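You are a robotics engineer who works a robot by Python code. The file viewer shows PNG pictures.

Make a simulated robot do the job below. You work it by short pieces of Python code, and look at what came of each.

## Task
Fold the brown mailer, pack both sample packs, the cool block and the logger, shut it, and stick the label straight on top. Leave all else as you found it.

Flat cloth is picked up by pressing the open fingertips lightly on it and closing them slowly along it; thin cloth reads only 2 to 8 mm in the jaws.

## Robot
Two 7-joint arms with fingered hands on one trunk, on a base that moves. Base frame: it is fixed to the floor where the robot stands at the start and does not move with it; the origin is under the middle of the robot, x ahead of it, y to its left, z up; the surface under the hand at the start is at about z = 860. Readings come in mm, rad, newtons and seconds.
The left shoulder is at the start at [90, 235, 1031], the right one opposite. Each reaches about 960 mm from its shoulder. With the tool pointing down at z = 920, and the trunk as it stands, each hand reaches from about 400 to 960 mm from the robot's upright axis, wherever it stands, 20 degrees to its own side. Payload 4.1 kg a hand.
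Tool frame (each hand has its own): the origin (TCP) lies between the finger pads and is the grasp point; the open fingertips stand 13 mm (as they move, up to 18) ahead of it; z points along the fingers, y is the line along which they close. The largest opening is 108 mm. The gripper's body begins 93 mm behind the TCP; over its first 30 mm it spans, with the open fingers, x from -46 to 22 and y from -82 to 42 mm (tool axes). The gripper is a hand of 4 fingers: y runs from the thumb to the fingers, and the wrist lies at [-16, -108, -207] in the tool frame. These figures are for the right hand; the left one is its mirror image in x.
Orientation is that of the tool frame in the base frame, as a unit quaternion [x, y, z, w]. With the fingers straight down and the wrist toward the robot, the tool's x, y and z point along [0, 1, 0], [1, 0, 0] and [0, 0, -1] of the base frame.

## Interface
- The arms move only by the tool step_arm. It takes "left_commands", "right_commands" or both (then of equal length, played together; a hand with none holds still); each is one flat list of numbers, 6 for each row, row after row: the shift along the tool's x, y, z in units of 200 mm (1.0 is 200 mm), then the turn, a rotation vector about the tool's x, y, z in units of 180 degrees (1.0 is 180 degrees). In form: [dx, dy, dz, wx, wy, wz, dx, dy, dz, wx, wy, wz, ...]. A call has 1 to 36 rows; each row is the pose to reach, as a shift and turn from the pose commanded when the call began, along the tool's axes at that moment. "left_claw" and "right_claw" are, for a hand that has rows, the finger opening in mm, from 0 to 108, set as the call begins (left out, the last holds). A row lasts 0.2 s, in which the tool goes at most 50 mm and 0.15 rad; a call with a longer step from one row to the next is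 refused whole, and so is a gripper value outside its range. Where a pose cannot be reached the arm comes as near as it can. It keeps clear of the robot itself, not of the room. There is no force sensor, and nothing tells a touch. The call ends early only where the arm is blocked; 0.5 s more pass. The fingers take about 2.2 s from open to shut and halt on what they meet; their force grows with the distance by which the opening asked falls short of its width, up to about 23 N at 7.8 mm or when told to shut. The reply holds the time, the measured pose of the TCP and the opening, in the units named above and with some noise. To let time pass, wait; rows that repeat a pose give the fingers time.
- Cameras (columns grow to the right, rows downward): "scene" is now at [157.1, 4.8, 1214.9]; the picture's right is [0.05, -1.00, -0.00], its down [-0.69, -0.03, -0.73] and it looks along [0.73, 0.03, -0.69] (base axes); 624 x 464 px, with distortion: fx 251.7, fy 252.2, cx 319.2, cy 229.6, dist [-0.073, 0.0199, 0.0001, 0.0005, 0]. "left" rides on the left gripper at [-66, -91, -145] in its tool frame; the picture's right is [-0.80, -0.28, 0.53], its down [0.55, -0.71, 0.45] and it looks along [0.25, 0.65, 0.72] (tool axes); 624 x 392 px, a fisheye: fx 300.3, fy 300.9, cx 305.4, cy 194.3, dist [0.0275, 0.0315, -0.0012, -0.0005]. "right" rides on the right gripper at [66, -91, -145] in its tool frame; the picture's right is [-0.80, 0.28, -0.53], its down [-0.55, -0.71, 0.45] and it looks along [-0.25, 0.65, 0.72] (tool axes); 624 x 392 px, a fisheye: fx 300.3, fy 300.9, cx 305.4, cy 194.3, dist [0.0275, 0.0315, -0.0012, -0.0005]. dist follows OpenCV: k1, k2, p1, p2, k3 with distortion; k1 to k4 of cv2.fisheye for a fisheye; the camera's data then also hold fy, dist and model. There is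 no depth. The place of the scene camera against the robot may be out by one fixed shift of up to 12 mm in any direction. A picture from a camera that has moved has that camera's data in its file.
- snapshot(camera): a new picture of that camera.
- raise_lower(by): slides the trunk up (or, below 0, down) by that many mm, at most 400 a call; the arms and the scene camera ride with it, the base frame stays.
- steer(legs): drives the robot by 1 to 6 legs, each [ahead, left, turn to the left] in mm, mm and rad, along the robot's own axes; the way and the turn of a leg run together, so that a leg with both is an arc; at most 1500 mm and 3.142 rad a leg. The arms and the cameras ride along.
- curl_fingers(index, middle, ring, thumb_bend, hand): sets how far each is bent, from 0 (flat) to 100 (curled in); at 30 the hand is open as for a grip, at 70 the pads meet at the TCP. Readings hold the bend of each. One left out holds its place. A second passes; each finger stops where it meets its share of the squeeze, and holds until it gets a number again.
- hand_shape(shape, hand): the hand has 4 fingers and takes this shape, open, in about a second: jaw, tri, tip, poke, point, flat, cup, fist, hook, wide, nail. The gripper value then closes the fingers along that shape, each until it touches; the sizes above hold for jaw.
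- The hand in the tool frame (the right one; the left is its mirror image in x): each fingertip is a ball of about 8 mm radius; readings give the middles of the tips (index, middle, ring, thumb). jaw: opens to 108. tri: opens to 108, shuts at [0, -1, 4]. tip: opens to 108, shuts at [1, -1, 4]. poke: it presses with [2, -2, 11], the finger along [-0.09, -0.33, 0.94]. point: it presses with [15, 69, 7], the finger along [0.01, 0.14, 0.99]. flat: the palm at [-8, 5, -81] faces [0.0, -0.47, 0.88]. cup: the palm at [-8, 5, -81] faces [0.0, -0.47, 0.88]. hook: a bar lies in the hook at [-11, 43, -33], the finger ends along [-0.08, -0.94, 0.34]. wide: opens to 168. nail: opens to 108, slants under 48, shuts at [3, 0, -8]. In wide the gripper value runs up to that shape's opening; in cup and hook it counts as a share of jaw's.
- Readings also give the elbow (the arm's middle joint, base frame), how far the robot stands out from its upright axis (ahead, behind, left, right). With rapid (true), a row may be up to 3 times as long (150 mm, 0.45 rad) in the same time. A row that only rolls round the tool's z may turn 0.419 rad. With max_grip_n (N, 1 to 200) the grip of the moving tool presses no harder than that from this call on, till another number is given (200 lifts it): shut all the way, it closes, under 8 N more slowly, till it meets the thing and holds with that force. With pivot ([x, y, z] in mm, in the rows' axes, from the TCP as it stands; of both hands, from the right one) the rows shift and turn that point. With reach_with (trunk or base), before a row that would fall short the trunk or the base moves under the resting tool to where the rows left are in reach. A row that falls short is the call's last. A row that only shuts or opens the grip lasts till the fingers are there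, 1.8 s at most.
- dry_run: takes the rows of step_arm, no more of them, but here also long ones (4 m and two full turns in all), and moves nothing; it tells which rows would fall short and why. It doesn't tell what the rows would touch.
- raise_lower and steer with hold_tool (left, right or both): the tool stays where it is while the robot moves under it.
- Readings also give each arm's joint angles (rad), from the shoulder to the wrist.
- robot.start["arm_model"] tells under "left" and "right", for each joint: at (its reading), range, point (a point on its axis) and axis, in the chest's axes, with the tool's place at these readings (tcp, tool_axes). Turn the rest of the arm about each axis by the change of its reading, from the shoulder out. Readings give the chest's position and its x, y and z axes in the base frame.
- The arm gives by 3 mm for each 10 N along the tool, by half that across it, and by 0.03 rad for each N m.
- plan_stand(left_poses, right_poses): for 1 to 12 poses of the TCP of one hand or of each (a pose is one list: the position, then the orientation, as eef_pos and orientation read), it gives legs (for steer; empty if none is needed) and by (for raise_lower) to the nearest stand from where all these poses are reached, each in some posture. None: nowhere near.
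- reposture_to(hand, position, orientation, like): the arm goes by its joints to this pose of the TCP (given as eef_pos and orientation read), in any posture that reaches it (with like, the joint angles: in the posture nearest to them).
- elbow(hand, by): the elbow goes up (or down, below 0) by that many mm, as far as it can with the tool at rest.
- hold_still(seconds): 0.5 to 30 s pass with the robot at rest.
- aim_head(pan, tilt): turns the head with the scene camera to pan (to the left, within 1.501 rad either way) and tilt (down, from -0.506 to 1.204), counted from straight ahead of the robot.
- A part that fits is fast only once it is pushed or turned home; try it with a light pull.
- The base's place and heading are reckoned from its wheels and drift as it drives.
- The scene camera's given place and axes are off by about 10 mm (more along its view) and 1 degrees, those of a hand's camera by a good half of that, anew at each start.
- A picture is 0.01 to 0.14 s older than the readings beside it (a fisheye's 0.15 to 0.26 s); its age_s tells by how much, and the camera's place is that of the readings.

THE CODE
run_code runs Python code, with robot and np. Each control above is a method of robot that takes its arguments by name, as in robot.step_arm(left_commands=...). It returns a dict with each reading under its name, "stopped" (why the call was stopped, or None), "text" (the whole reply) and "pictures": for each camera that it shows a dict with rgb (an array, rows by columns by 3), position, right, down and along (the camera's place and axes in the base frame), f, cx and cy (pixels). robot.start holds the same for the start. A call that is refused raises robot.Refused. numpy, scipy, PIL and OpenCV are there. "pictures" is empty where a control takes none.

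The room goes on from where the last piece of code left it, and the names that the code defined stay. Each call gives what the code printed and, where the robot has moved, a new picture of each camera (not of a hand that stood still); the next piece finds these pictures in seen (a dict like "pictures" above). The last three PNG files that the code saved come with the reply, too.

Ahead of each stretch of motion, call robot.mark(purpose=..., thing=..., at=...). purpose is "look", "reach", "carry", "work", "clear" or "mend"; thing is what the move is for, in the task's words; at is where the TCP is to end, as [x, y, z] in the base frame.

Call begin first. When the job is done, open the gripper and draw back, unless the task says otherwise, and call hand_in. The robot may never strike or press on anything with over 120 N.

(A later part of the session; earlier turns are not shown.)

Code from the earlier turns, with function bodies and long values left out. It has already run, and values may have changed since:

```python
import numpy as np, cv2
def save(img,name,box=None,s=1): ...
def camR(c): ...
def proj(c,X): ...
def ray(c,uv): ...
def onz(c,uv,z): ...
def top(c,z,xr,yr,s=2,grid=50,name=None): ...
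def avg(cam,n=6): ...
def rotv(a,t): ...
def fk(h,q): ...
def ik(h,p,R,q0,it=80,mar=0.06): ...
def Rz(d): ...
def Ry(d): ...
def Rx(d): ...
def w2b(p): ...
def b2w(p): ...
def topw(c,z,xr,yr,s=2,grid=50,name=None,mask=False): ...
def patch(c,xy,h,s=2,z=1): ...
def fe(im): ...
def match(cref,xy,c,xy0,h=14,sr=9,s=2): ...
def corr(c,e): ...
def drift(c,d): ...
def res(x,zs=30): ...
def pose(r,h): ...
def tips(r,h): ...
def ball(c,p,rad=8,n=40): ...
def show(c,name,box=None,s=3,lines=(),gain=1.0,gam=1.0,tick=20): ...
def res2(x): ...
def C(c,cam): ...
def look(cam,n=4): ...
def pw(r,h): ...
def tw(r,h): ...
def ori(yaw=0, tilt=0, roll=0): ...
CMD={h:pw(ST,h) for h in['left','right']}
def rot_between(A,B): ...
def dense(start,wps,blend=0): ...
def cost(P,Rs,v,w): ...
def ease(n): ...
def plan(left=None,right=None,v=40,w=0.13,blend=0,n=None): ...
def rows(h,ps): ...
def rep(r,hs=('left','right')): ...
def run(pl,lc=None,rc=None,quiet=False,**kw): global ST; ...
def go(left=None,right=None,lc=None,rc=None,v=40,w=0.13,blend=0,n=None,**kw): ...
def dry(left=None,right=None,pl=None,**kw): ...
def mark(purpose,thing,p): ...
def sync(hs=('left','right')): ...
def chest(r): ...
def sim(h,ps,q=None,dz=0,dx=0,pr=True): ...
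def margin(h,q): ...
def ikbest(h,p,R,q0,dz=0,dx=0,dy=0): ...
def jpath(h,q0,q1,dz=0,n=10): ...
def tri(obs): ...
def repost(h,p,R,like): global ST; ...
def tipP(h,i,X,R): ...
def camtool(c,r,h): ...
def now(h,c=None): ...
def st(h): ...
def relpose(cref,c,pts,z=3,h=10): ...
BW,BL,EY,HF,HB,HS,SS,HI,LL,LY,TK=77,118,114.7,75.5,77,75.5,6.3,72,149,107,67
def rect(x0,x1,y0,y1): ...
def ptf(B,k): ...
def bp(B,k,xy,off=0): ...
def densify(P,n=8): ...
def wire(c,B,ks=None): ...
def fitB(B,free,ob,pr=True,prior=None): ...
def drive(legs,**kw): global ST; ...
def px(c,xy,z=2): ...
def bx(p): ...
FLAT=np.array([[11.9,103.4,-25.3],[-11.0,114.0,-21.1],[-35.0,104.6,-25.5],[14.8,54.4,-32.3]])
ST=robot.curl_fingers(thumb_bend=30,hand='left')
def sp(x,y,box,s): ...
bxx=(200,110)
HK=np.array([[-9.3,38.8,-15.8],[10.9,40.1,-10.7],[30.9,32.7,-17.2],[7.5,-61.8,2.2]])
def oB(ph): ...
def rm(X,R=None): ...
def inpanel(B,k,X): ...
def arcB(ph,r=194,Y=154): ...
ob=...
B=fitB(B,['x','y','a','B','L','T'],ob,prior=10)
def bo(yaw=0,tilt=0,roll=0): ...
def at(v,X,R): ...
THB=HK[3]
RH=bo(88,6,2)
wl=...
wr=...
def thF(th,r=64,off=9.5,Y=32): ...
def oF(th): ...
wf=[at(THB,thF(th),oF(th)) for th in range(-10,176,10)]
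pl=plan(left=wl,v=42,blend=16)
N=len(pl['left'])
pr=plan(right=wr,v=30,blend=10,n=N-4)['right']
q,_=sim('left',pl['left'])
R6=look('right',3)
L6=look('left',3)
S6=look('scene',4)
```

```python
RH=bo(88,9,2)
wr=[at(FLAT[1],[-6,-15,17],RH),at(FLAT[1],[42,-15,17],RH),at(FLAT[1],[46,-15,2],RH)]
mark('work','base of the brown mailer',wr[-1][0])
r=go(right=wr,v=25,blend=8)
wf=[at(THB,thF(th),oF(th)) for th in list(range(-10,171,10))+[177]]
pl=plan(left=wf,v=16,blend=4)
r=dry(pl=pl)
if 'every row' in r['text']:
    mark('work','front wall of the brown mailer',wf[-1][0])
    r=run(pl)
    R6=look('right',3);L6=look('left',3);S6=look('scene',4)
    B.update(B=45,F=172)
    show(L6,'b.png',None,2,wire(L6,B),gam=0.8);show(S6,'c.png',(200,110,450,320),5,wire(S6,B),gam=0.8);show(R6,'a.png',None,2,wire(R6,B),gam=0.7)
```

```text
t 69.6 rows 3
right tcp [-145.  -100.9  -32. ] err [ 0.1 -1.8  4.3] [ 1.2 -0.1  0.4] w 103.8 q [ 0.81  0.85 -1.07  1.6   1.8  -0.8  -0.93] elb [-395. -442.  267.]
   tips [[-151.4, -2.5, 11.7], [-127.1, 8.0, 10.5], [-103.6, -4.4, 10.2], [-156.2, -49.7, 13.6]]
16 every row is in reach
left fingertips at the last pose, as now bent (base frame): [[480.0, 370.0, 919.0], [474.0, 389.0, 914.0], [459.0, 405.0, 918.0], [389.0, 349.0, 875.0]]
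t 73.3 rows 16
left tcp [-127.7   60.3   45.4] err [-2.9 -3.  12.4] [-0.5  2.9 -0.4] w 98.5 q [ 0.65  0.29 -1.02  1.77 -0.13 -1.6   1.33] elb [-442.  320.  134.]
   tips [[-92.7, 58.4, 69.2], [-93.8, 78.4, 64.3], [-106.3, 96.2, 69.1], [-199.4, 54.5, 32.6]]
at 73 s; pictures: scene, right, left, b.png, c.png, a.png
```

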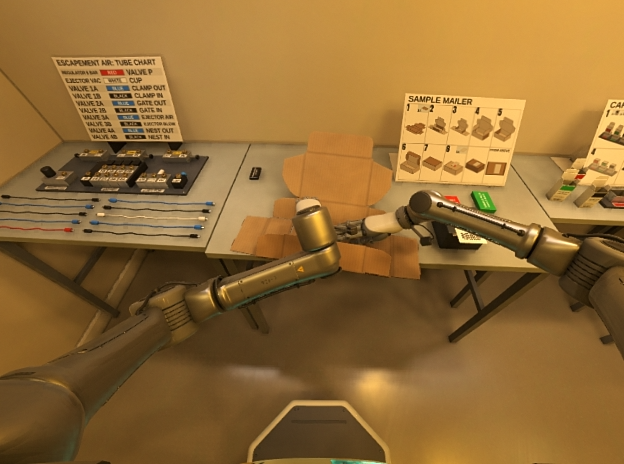

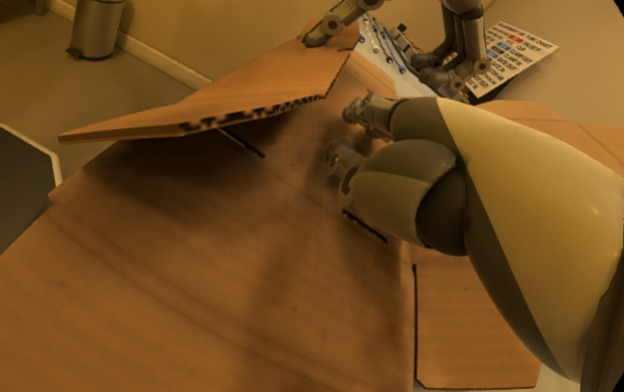

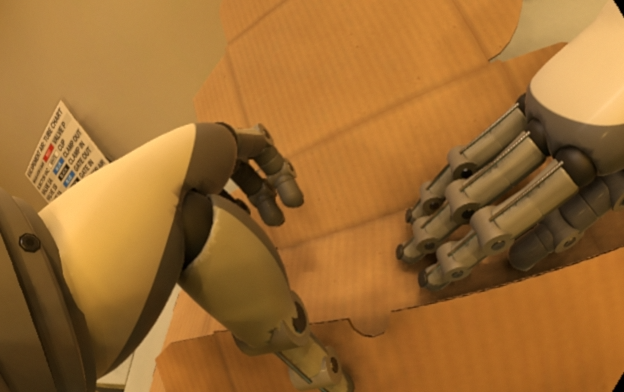

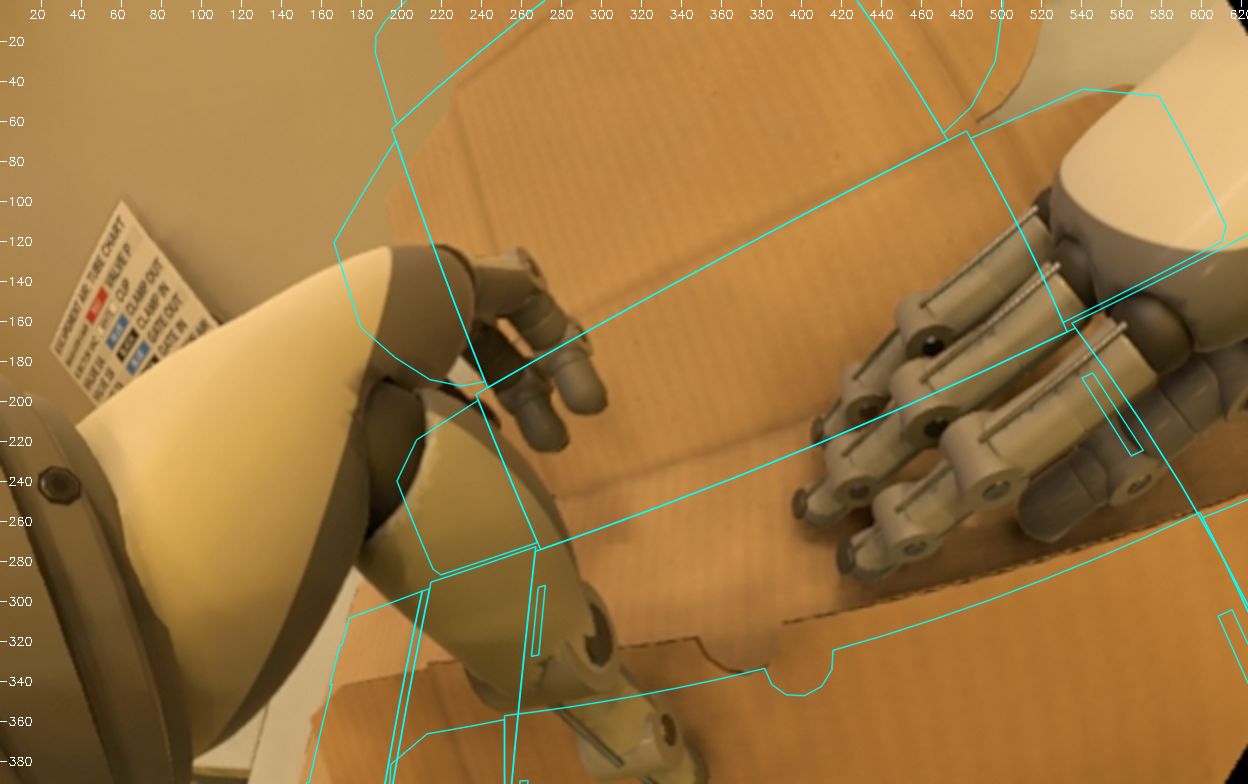

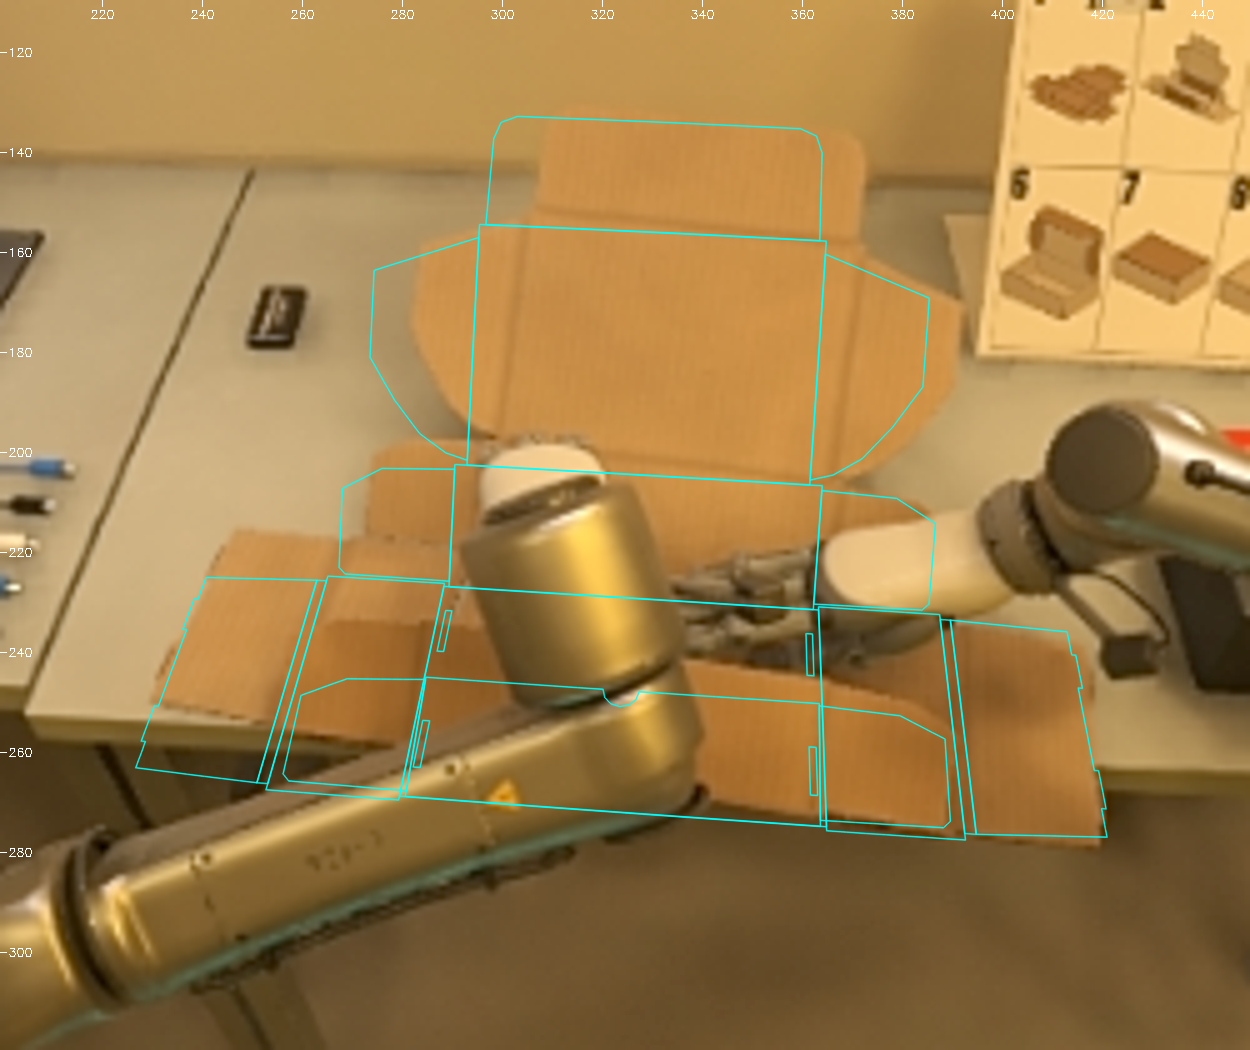

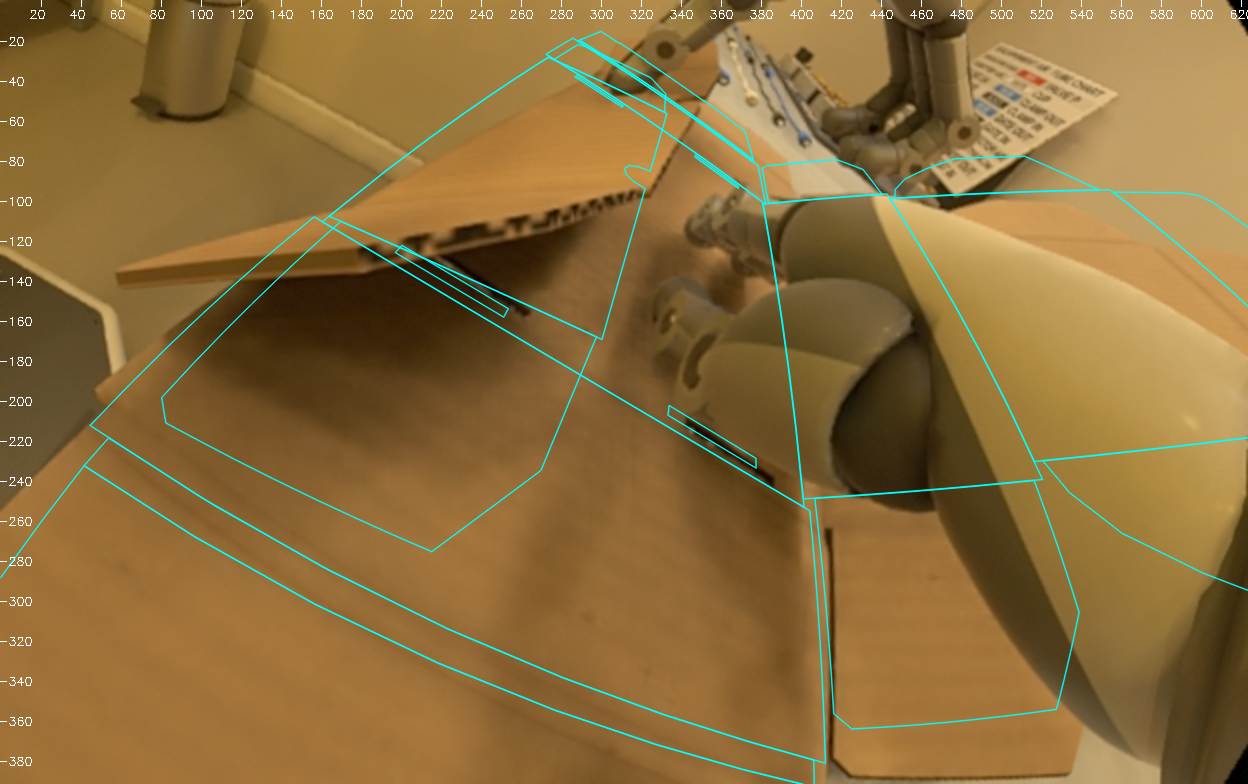

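```python
ob=[(L6,'F',(-152.5,10.5),(348,318)),(L6,'F',(-152.5,-10.5),(390,311)),(L6,'F',(-152.5,114.7),(213,331)),(L6,'L',(154,-107),(488,60)),(L6,'L',(303,107),(224,43)),
(R6,'base',(-25.5,-111.7),(263,155)),(R6,'base',(57.5,-111.7),(385,241)),(R6,'Sr',(-79.5,-193.5),(47,194)),(R6,'EFr',(-85,-186),(58,136)),(R6,'EFr',(-135,-186),(179,125)),(R6,'F',(-152.5,-114.7),(324,96)),(R6,'EBr',(85,-186),(425,386)),
(S6,'Ir',(-72,-271.8),sp(1099,846,bxx,5)),(S6,'Il',(-72,271.8),sp(150,704,bxx,5)),(S6,'Il',(72,271.8),sp(236,529,bxx,5)),(S6,'Wr',(272,-172),sp(961,303,bxx,5)),(S6,'L',(303,-107),sp(860,243,bxx,5))]
B['F']=150
B=fitB(B,['x','y','a','B','F','pitch','z'],ob,prior=10)
print(inpanel(B,'F',tw(ST,'left')),ST['left_fingertips'])
```

```text
{'x': -157.5, 'y': 22.0, 'a': -7.5, 'B': 42.1, 'F': 136.9, 'pitch': 0.1, 'z': 4.4} res [ -0.3   0.2  -0.2   0.1  -3.1  -0.    1.2  -2.7   0.7  -0.4  -2.4   0.1   0.1   0.2  -2.5  -6.   19.8  44.9  14.   50.7  -1.4 -14.1  -0.6  -3.2   0.8   1.6   0.4   0.1
   0.7  -0.1   1.2   0.2   1.6  -0.2]
[[-220.96   44.57   45.9 ]
 [-214.88   64.26   46.99]
 [-207.43   80.3    33.41]
 [-119.01   26.79    0.81]] [[-8.9, 38.2, -16.2], [10.9, 40.1, -10.7], [30.9, 32.7, -17.2], [9.0, -72.4, -2.4]]
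at 73 s; pictures: none, as the robot has not moved
```

```python
B=fitB(B,['x','y','a','B','F','EFr'],ob,prior=10)
B['z']=2.5
wb=[at(THB,[-35,30,50],oF(150)),at(THB,thF(115,r=66),oF(115))]+[at(THB,thF(th,r=66),oF(th)) for th in (100,85,70,55,42)]
mark('clear','front wall of the brown mailer',wb[-1][0])
r=go(left=wb,v=22,blend=6);print(ST['left_fingertips'])
R6=look('right',3);L6=look('left',3);S6=look('scene',4)
B.update(F=60,EFr=0,z=1.8)
show(L6,'b.png',None,2,wire(L6,B),gam=0.8);show(S6,'c.png',(200,110,450,320),5,wire(S6,B),gam=0.8);show(R6,'a.png',None,2,wire(R6,B),gam=0.7);
```

```text
{'x': -158.5, 'y': 21.9, 'a': -7.0, 'B': 41.7, 'F': 139.8, 'EFr': -13.1} res [ 3.7 -1.1  3.  -1.6  0.7  0.7  0.  -1.9 -0.   1.7 -2.7  0.6  0.2 -0.1 -3.1 -3.   1.4  1.8  1.9 -1.9 -0.4 -4.7  0.5 -3.8  1.1  1.1  0.2  1.1  0.2  0.7  0.6  0.1  0.9
 -0.2]
t 75.6 rows 9
left tcp [-229.4   55.7   62.5] err [-0.2 -1.9  1.3] [-0.4 -0.1 -0. ] w 88.6 q [ 0.49  0.45 -1.16  2.14 -0.3  -1.53  1.24] elb [-500.  387.  113.]
   tips [[-199.3, 44.5, 90.3], [-194.1, 63.9, 85.6], [-201.6, 84.6, 89.2], [-286.7, 67.4, 41.5]]
[[-8.9, 38.2, -16.2], [10.9, 40.1, -10.7], [30.9, 32.7, -17.2], [7.1, -61.8, 0.9]]
at 76 s; pictures: scene, right, left, b.png, c.png, a.png
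```

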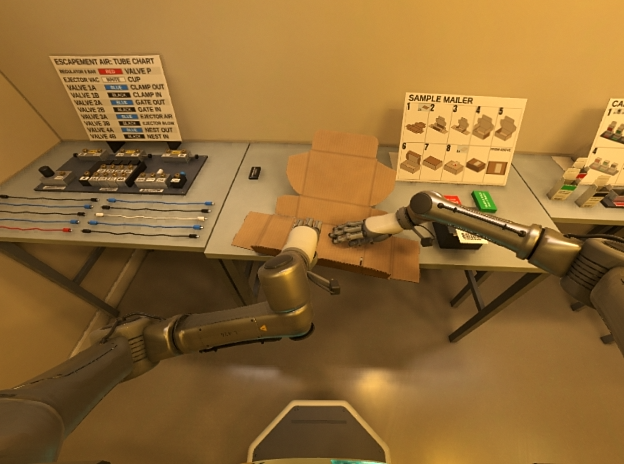

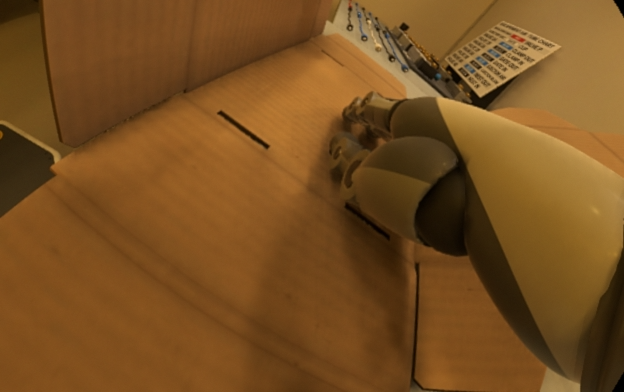

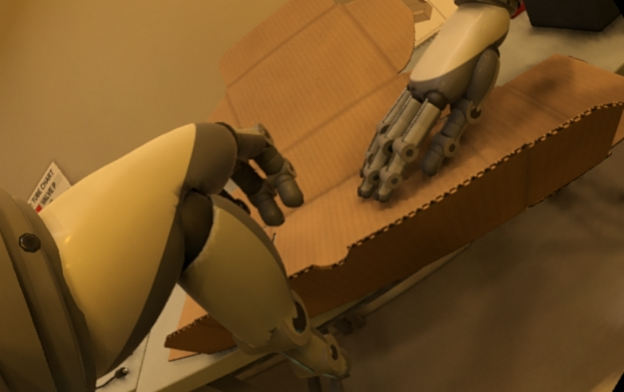

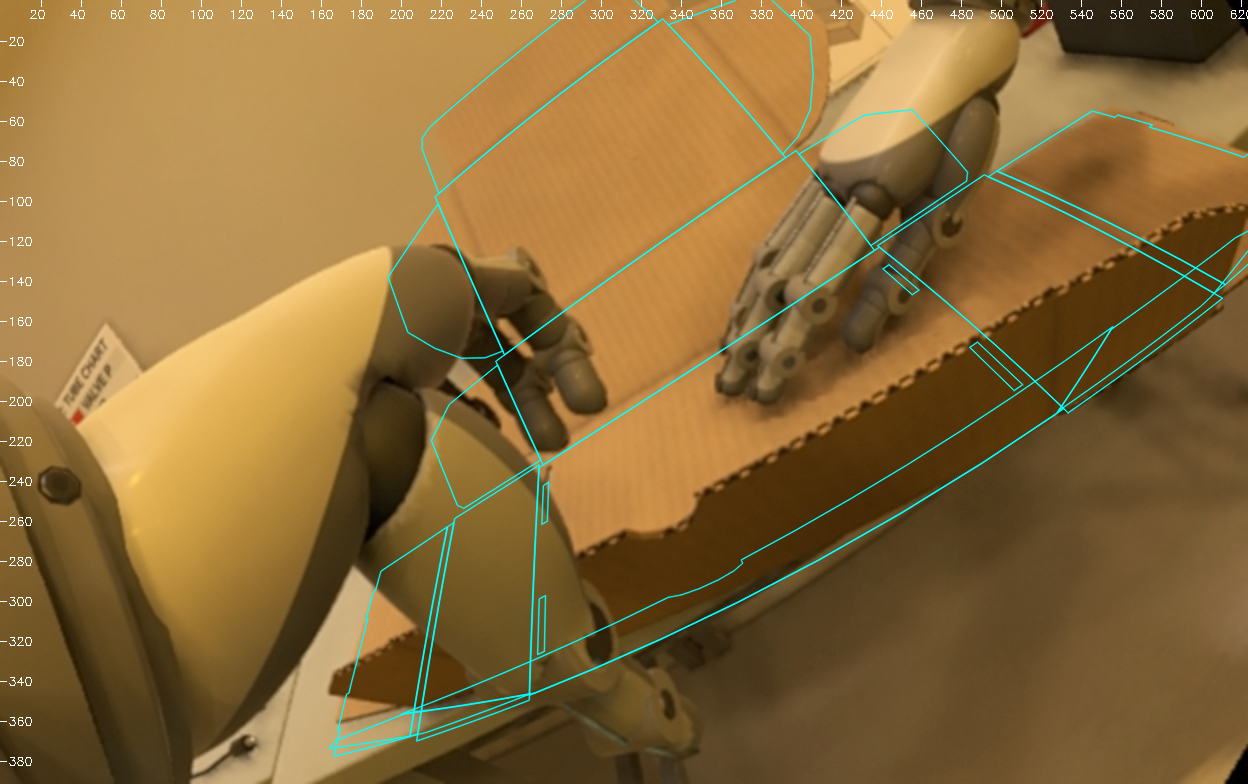

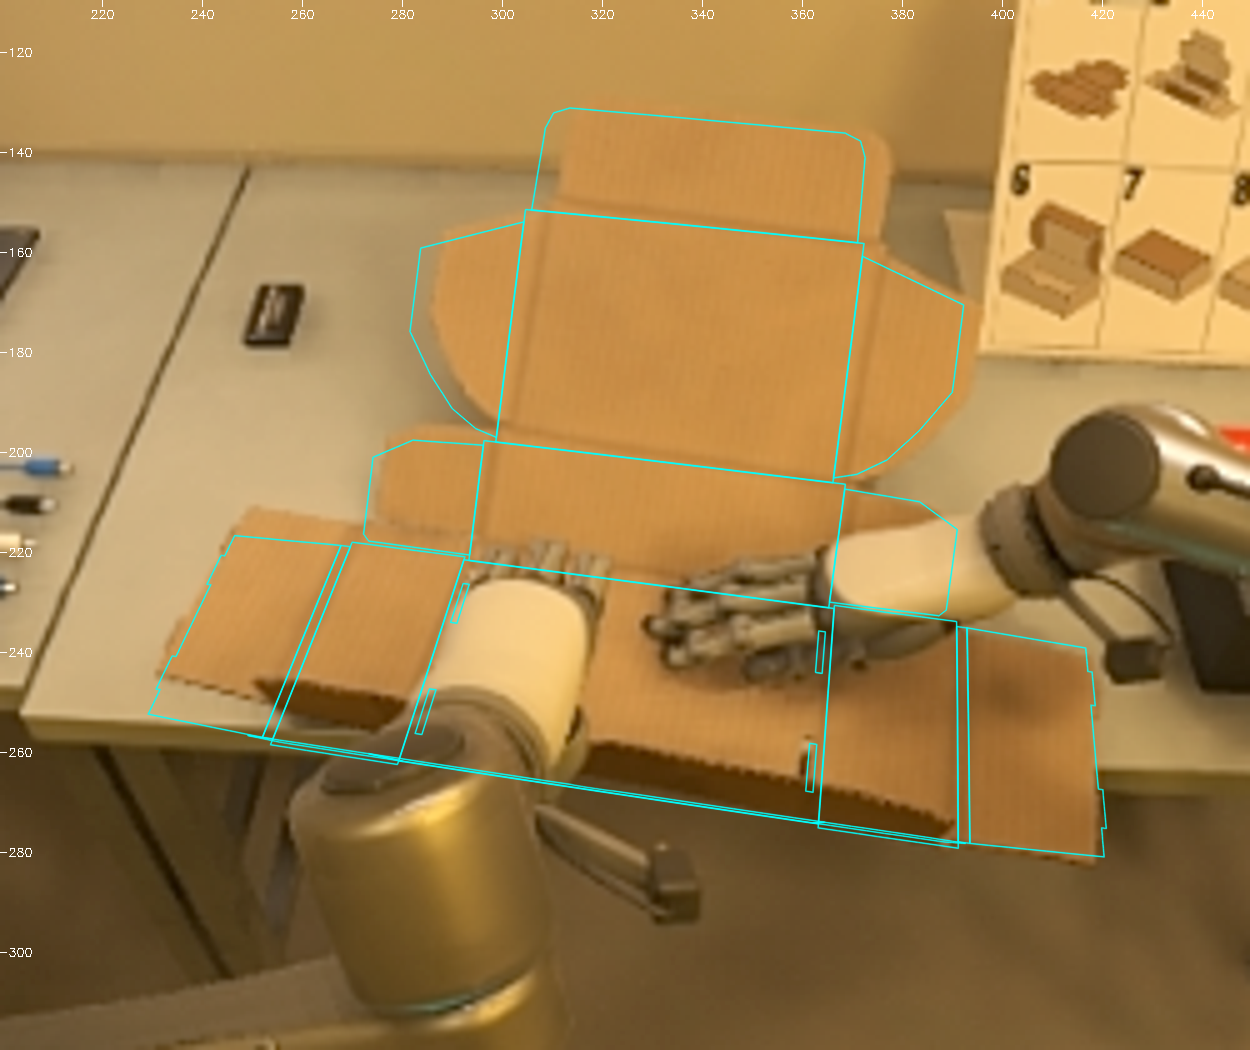

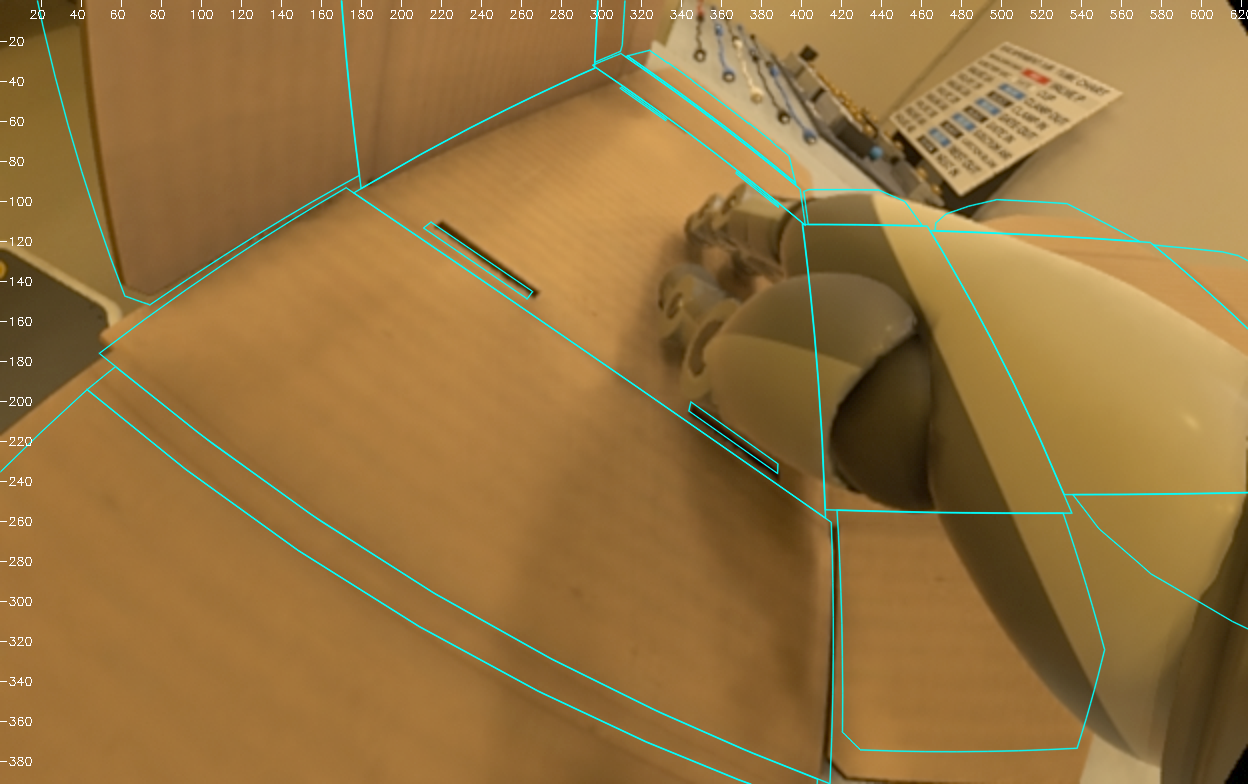

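```python
ob=[(L6,'F',(-152.5,10.5),(311,266)),(L6,'F',(-152.5,-10.5),(347,248)),(L6,'EFl',(-135,186),(164,346)),(L6,'L',(154,-107),(400,75)),(L6,'L',(303,107),(224,93)),(L6,'Ir',(72,-271.8),(556,54)),(L6,'Sl',(-79.5,193.5),(203,355)),
(R6,'base',(-25.5,-111.7),(267.5,146.5)),(R6,'base',(-57.5,-111.7),(219,112)),(R6,'base',(57.5,-111.7),(388,238)),(R6,'Sr',(-79.5,-193.5),(50,168)),(R6,'EFr',(-85,-186),(62,141)),(R6,'EBr',(85,-186),(424,387)),
(S6,'Ir',(-72,-271.8),sp(1095,862,bxx,5)),(S6,'Il',(-72,271.8),sp(156,677,bxx,5)),(S6,'Il',(72,271.8),sp(250,506,bxx,5)),(S6,'Wr',(272,-172),sp(983,305,bxx,5)),(S6,'L',(303,-107),sp(882,243,bxx,5)),(S6,'EFl',(-135,186),sp(254,680,bxx,5)),(S6,'EFr',(-135,-186),sp(955,825,bxx,5))]
B['F']=72
B=fitB(B,['x','y','a','B','F','EFr','EFl'],ob,prior=10)
rep(ST)
```

```text
{'x': -151.8, 'y': 20.0, 'a': -10.0, 'B': 41.5, 'F': 71.1, 'EFr': -2.3, 'EFl': -0.8} res [ 5.  -1.   2.   0.1  0.3 -0.3 -2.6 -0.6  1.3 -2.6 -3.3  0.1  5.   0.3 -0.5  0.8 -1.7 -1.   2.1  1.1  0.4 -3.4  0.9 -3.9  1.5 -3.4  0.9  1.1  0.5  1.4  0.6  1.4  0.2
  1.   0.9  0.4  0.5  1.8  0.7  0.8]
left tcp [-229.4   55.7   62.5] err [-0.2 -1.9  1.3] [-0.4 -0.1 -0. ] w 88.6 q [ 0.49  0.45 -1.16  2.14 -0.3  -1.53  1.24] elb [-500.  387.  113.]
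   tips [[-199.3, 44.5, 90.3], [-194.1, 63.9, 85.6], [-201.6, 84.6, 89.2], [-286.7, 67.4, 41.5]]
right tcp [-144.2 -102.8  -32.8] err [ 0.9 -3.6  3.5] [ 1.5 -0.1 -0.1] w 103.8 q [ 0.81  0.85 -1.07  1.6   1.8  -0.79 -0.92] elb [-391. -442.  263.]
   tips [[-149.8, -4.5, 11.3], [-124.4, 5.2, 9.3], [-102.1, -6.8, 9.8], [-153.9, -53.7, 10.8]]
at 76 s; pictures: none, as the robot has not moved
```

```python
B['EFr']=B['EFl']=0
def onF(t,Y,off=0,th=None):
    b=dict(B)
    if th is not None: b['F']=th
    return bp(b,'F',(-77-t,Y),off)
Rp=bo(0,19);pp=onF(52,-72)
up=Rp@[0,0,-1.]
wl=[at(THB,[-150,70,70],bo(0,18)),at(THB,[-150,200,75],bo(-8,15))]
wr=[(CMD['right'][0]+[0,0,40],CMD['right'][1]),(pp+up*75+[25,-40,25],bo(45,10)),(pp+up*75,Rp)]
pl=plan(left=wl,right=wr,blend=16)
r=dry(pl=pl)
if 'every row' in r['text']:
    mark('reach','front wall of the brown mailer',wr[-1][0])
    r=run(pl)
    ST=robot.hand_shape(shape='jaw',hand='right');print(ST['right_fingertips'])
    R6=look('right',3);show(R6,'a.png',None,2,wire(R6,B),gam=0.7)
```

```text
16 every row is in reach
left fingertips at the last pose, as now bent (base frame): [[365.0, 489.0, 978.0], [370.0, 508.0, 974.0], [364.0, 529.0, 978.0], [275.0, 517.0, 935.0]]
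right fingertips at the last pose, as now bent (base frame): [[399.0, 257.0, 1042.0], [411.0, 232.0, 1041.0], [400.0, 209.0, 1042.0], [351.0, 259.0, 1034.0]]
t 80.0 rows 16
left tcp [-210.6  217.6   94. ] err [ 0.3 -0.   0.9] [-0.2 -0.1 -0.1] w 88.6 q [ 0.45  0.99 -0.93  2.31  0.16 -1.06  1.06] elb [-552.  555.  227.]
   tips [[-182.3, 199.1, 119.6], [-173.0, 216.9, 114.8], [-175.2, 238.6, 119.1], [-264.9, 242.7, 77.0]]
right tcp [-280.2  -34.9  121.9] err [ 0.5 -4.5 -0.1] [0.5 0.1 0. ] w 103.8 q [ 0.3   0.18 -0.99  2.28 -0.63 -1.91  1.  ] elb [-541. -256.   61.]
   tips [[-189.0, -38.1, 179.4], [-181.7, -64.4, 179.1], [-196.7, -85.3, 179.2], [-237.1, -28.5, 168.0]]
[[9.2, 63.5, 3.5], [-9.8, 65.2, 5.1], [-27.7, 67.3, -1.5], [-6.4, -58.5, 2.8]]
at 81 s; pictures: scene, right, left, a.png
```

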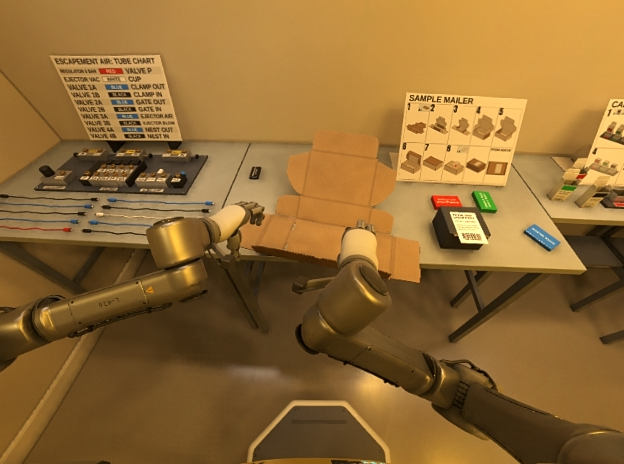

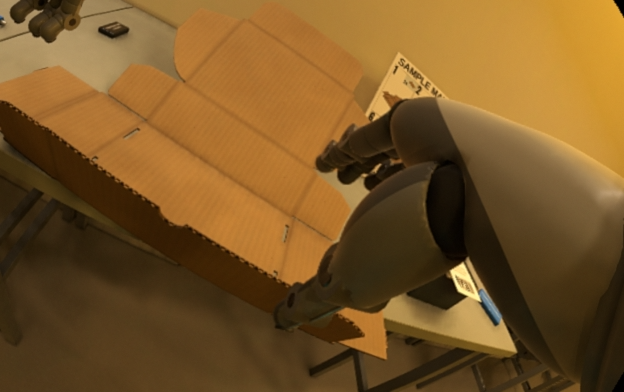

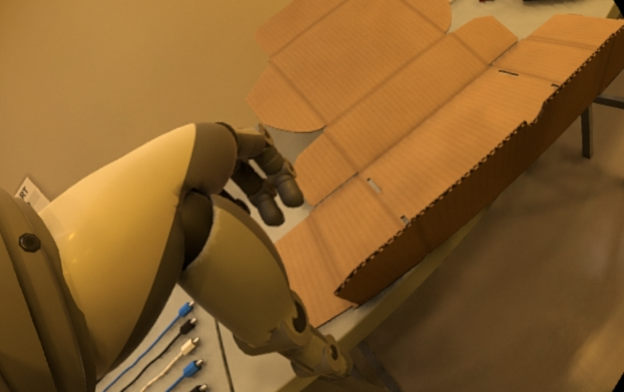

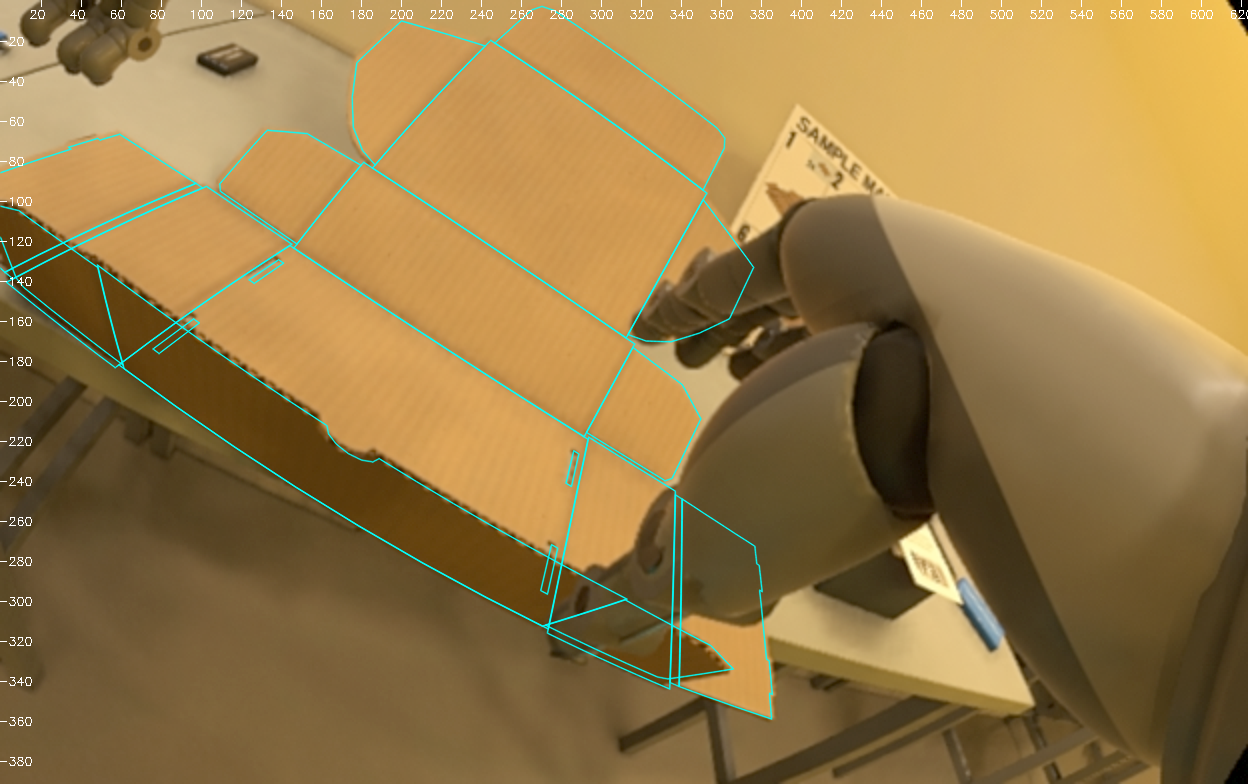

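```python
CMD['right']=(CMD['right'][0]+[0,-2.5,0],CMD['right'][1]);CMD['left']=(CMD['left'][0]+[0,-1.3,0.5],CMD['left'][1])
mark('reach','front wall of the brown mailer',pp)
r=go(right=[(pp,Rp)],rc=36,v=18)
def grip(h,w,**kw):
    r=run({h:[CMD[h]]},**{('lc' if h=='left' else 'rc'):w},**kw);return r
r=grip('right',0,max_grip_n=15);print(ST['right_fingertips'])
B.update(x=-167,y=28,a=1)
Rp=bo(0,13);pp=onF(52,-72,th=78)
mark('carry','brown mailer',pp)
r=go(right=[(pp,Rp)],v=12,w=0.05)
R6=look('right',3);L6=look('left',3);S6=look('scene',4);B['F']=78
show(L6,'b.png',None,2,wire(L6,B),gam=0.8);show(S6,'c.png',(200,110,450,320),5,wire(S6,B),gam=0.8);show(R6,'a.png',None,2,wire(R6,B),gam=0.7);
```

```text
t 82.6 rows 6
right tcp [-257.1  -35.2   51.4] err [-0.4 -0.5  0.3] [0.4 0.1 0. ] w 37.8 q [ 0.22  0.25 -0.99  2.12 -0.62 -1.68  1.14] elb [-566. -283.   58.]
   tips [[-232.6, -32.1, 54.9], [-233.2, -47.6, 55.6], [-237.9, -67.1, 60.0], [-280.4, -33.6, 40.3]]
t 84.5 rows 1
right tcp [-256.7  -35.3   51.4] err [-0.1 -0.7  0.3] [0.5 0.1 0. ] w 0.0 q [ 0.22  0.25 -0.99  2.12 -0.62 -1.68  1.14] elb [-566. -283.   58.]
   tips [[-250.2, -26.8, 48.4], [-253.5, -45.8, 48.6], [-257.4, -62.7, 51.3], [-266.0, -33.3, 44.9]]
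[[9.5, 3.7, 4.5], [-9.8, 3.8, 4.2], [-27.1, 3.9, 1.2], [0.3, -11.1, 3.1]]
t 86.2 rows 6
right tcp [-253.5  -43.9   53.9] err [-0.   1.7  1.1] [ 0.4 -0.  -0.2] w 0.0 q [ 0.24  0.34 -0.93  2.22 -0.36 -1.63  1.01] elb [-553. -318.   70.]
   tips [[-249.6, -36.7, 50.3], [-249.5, -53.6, 51.0], [-252.1, -71.8, 53.5], [-263.6, -43.7, 48.4]]
at 86 s; pictures: scene, right, b.png, c.png, a.png
```

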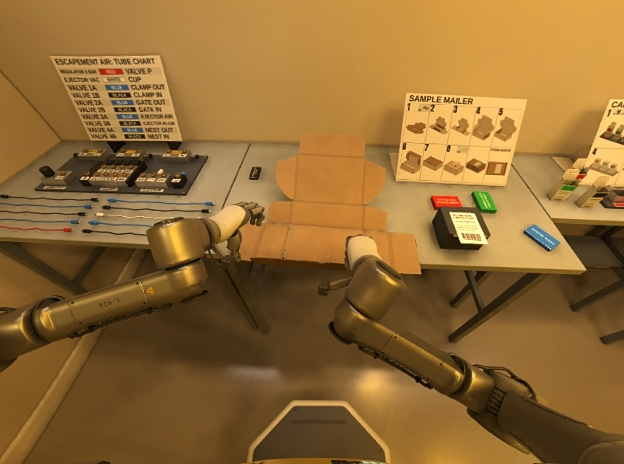

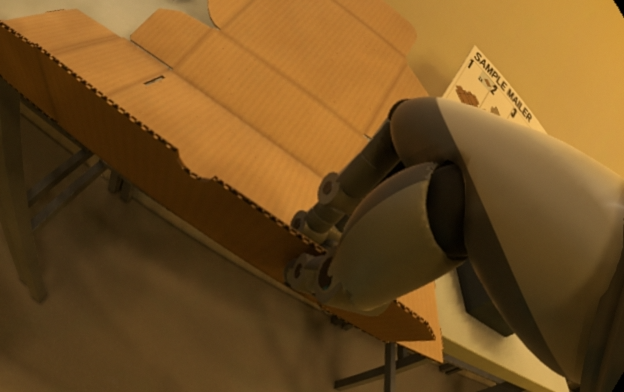

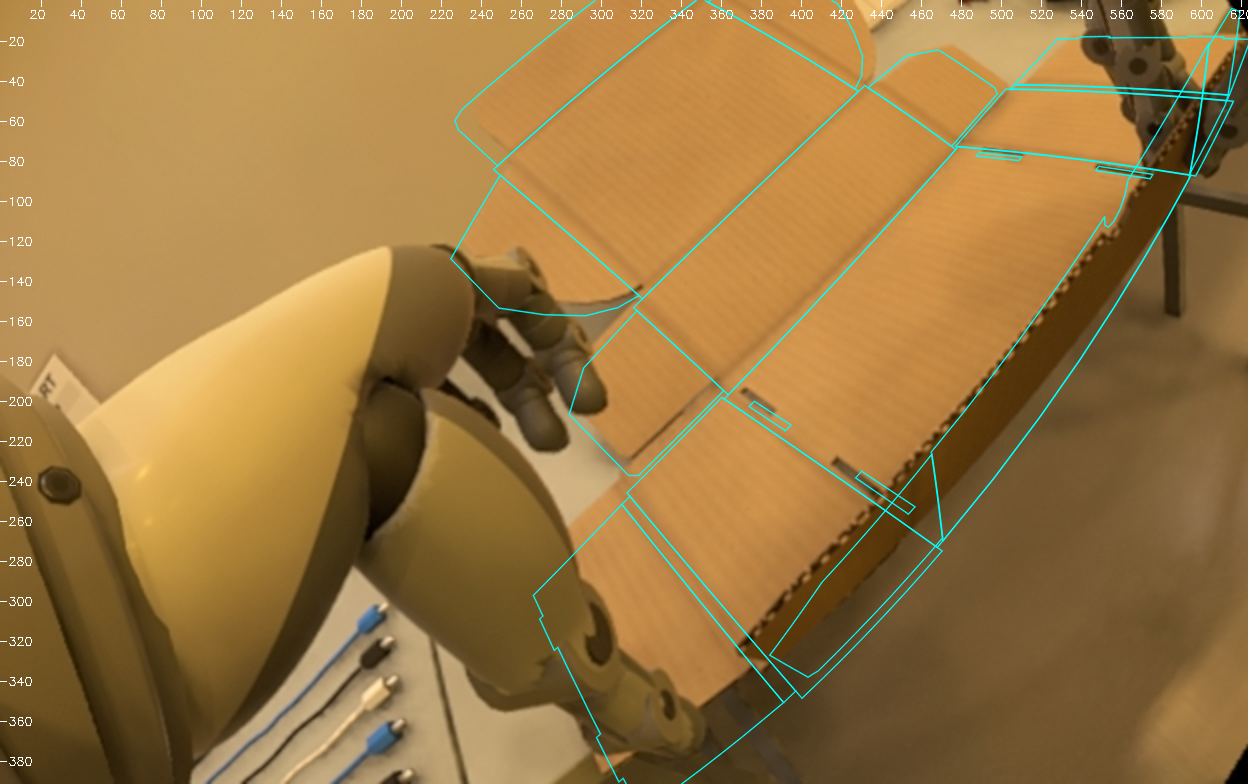

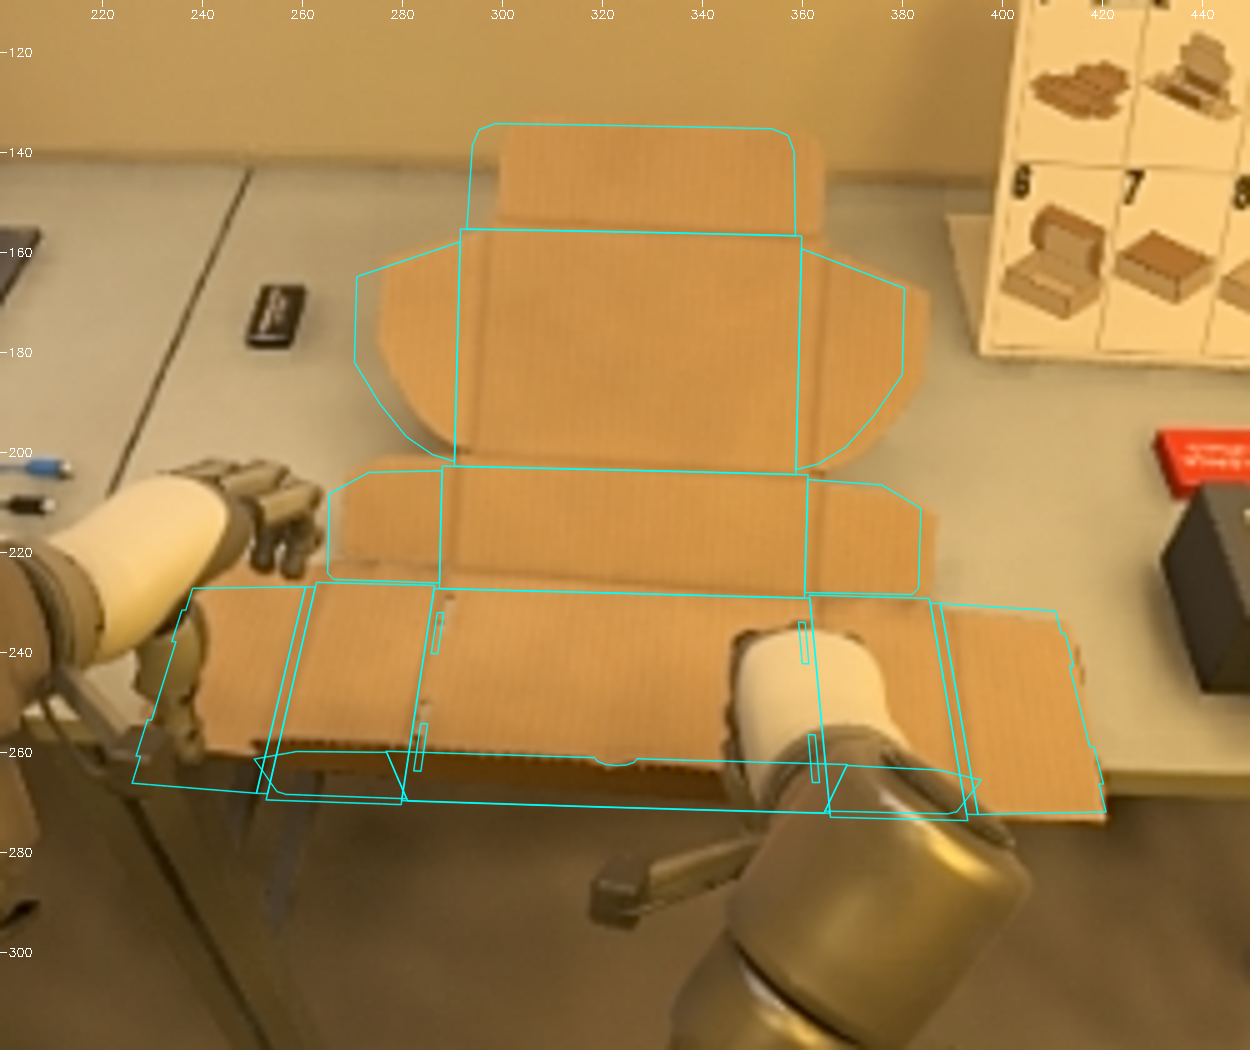

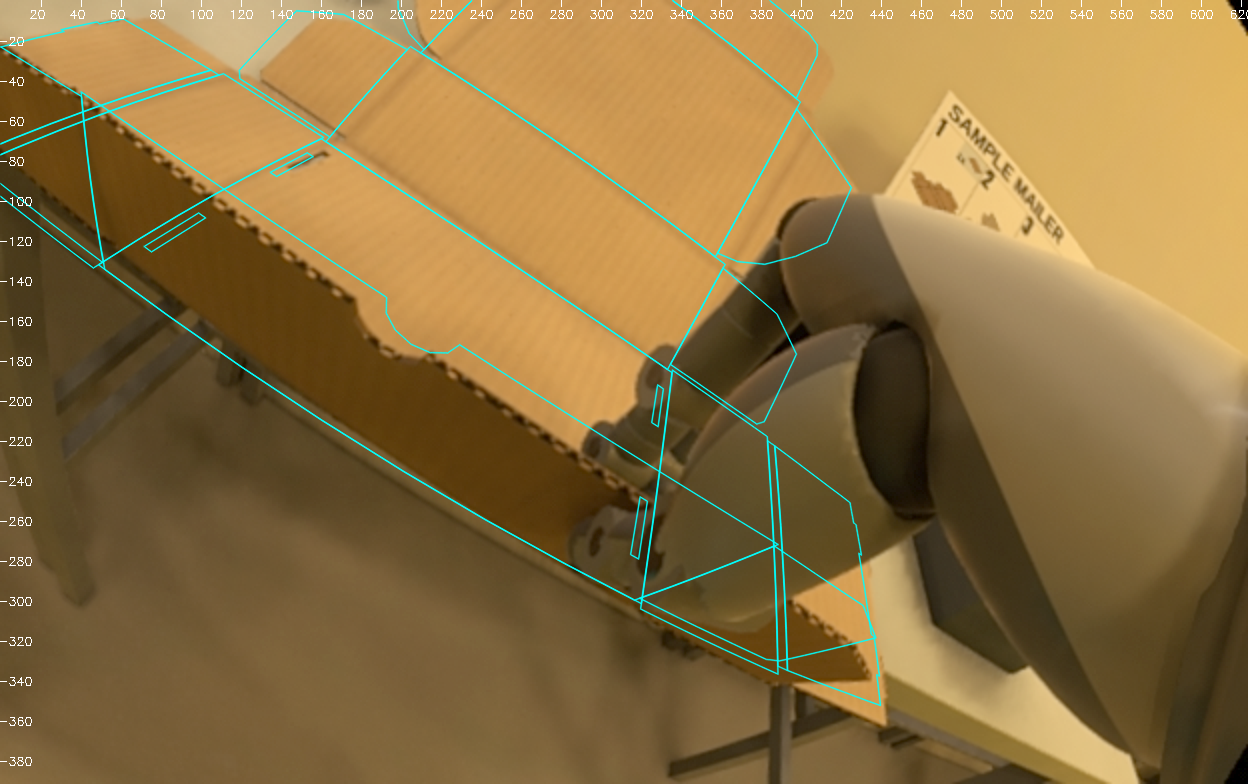

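```python
ob=[(L6,'EFl',(-135,186),(367,323)),(L6,'L',(154,107),(320,143)),(L6,'base',(41.5,111.7),(378,200)),(L6,'base',(-25.5,111.7),(417,230)),(L6,'EBl',(81,182),(315,228)),(L6,'EBr',(135,-186),(477,22)),(L6,'base',(41.5,-111.7),(500,75)),
(R6,'F',(-152.5,10.5),(176,148)),(R6,'F',(-152.5,-10.5),(216,177)),(R6,'EFr',(-135,-186),(434,339)),(R6,'Ir',(-72,-271.8),(442,361)),(R6,'base',(57.5,111.7),(163,76)),(R6,'EBl',(85,186),(129,36)),
(S6,'Ir',(-72,-271.8),sp(1105,821,bxx,5)),(S6,'Wr',(272,-172),sp(930,292,bxx,5)),(S6,'L',(303,-107),sp(826,236,bxx,5)),(S6,'EFl',(-135,186),sp(251,742,bxx,5))]
B=fitB(B,['x','y','a','B','F'],ob,prior=10)
def earP(k,ph,s=54,t=38,off=9.5):
    b=dict(B);b[k]=ph;sx=-1 if k[1]=='F' else 1;sy=1 if k[2]=='l' else -1
    return bp(b,k,(sx*(77+t),sy*(EY+s)),-off)
def oE(ph): return bo(np.interp(ph,[0,90,175],[-8,-15,-25]),np.interp(ph,[0,90,175],[17,17,19]))
we=[(earP('EFl',ph)-oE(ph)@THB,oE(ph)) for ph in list(range(-15,166,10))+[170]]
for i in(0,6,11,16,19): print((HK@we[i][1].T+we[i][0]).round().tolist())
pl=plan(left=we,v=16,blend=3);dry(pl=pl);
```

```text
{'x': -161.3, 'y': 27.8, 'a': -2.6, 'B': 41.5, 'F': 69.8} res [ 2.9  0.5  1.5 -1.5  0.9  0.2  1.2  0.9  0.9 -1.2 -2.3 -0.5  0.5  1.2  1.2  0.6 -3.5 -3.1 -1.8 -6.1 -3.4  0.1  1.3 -1.   3.2 -2.  -0.6  1.6 -0.4  0.4  0.2  0.4 -0.4
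  0.5]
[[-179.0, 164.0, 76.0], [-173.0, 183.0, 72.0], [-178.0, 205.0, 76.0], [-265.0, 197.0, 30.0]]
[[-130.0, 152.0, 95.0], [-123.0, 170.0, 91.0], [-127.0, 192.0, 95.0], [-214.0, 190.0, 48.0]]
[[-113.0, 105.0, 103.0], [-105.0, 123.0, 99.0], [-107.0, 145.0, 103.0], [-195.0, 149.0, 56.0]]
[[-136.0, 54.0, 100.0], [-125.0, 71.0, 95.0], [-126.0, 93.0, 99.0], [-211.0, 106.0, 51.0]]
[[-159.0, 39.0, 94.0], [-147.0, 55.0, 89.0], [-146.0, 77.0, 93.0], [-231.0, 94.0, 44.0]]
18 every row is in reach
left fingertips at the last pose, as now bent (base frame): [[417.0, 337.0, 953.0], [425.0, 355.0, 949.0], [422.0, 377.0, 952.0], [335.0, 378.0, 904.0]]
at 86 s; pictures: scene
```

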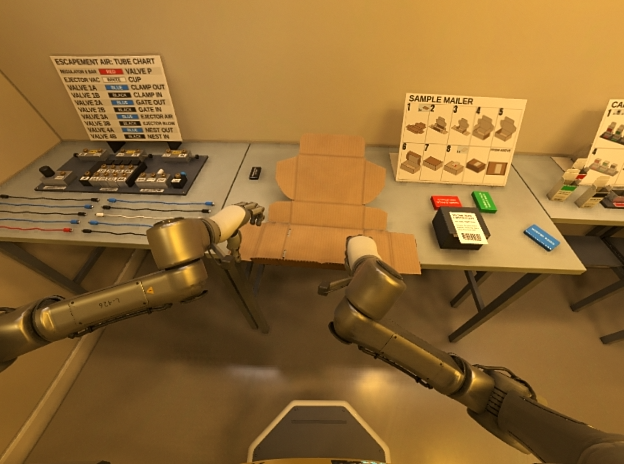

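```python
mark('work','front-left ear of the brown mailer',we[-1][0])
r=run(pl);rep(ST,['right'])
R6=look('right',3);L6=look('left',3);B['EFl']=165
show(L6,'b.png',None,2,wire(L6,B,['F','EFl','base']),gam=0.8);show(R6,'a.png',None,2,wire(R6,B,['F','EFl','base']),gam=0.7);
```

```text
t 91.1 rows 18
left tcp [-183.1   58.7   66.6] err [-0.3 -2.6  0.5] [-0.2  0.  -0.2] w 88.7 q [ 0.58  0.64 -1.1   2.1   0.02 -1.07  1.  ] elb [-478.  449.  165.]
   tips [[-159.6, 36.7, 94.3], [-147.4, 52.7, 89.7], [-146.3, 74.6, 93.4], [-231.3, 92.3, 44.8]]
right tcp [-252.7  -46.9   53.6] err [ 0.7 -1.3  0.8] [ 0.2 -0.1 -0.3] w 0.0 q [ 0.24  0.34 -0.93  2.22 -0.36 -1.63  1.01] elb [-553. -316.   66.]
   tips [[-247.9, -38.0, 50.1], [-251.6, -57.0, 51.8], [-252.4, -74.8, 55.1], [-263.3, -46.3, 48.2]]
at 91 s; pictures: scene, left, b.png, a.png
```

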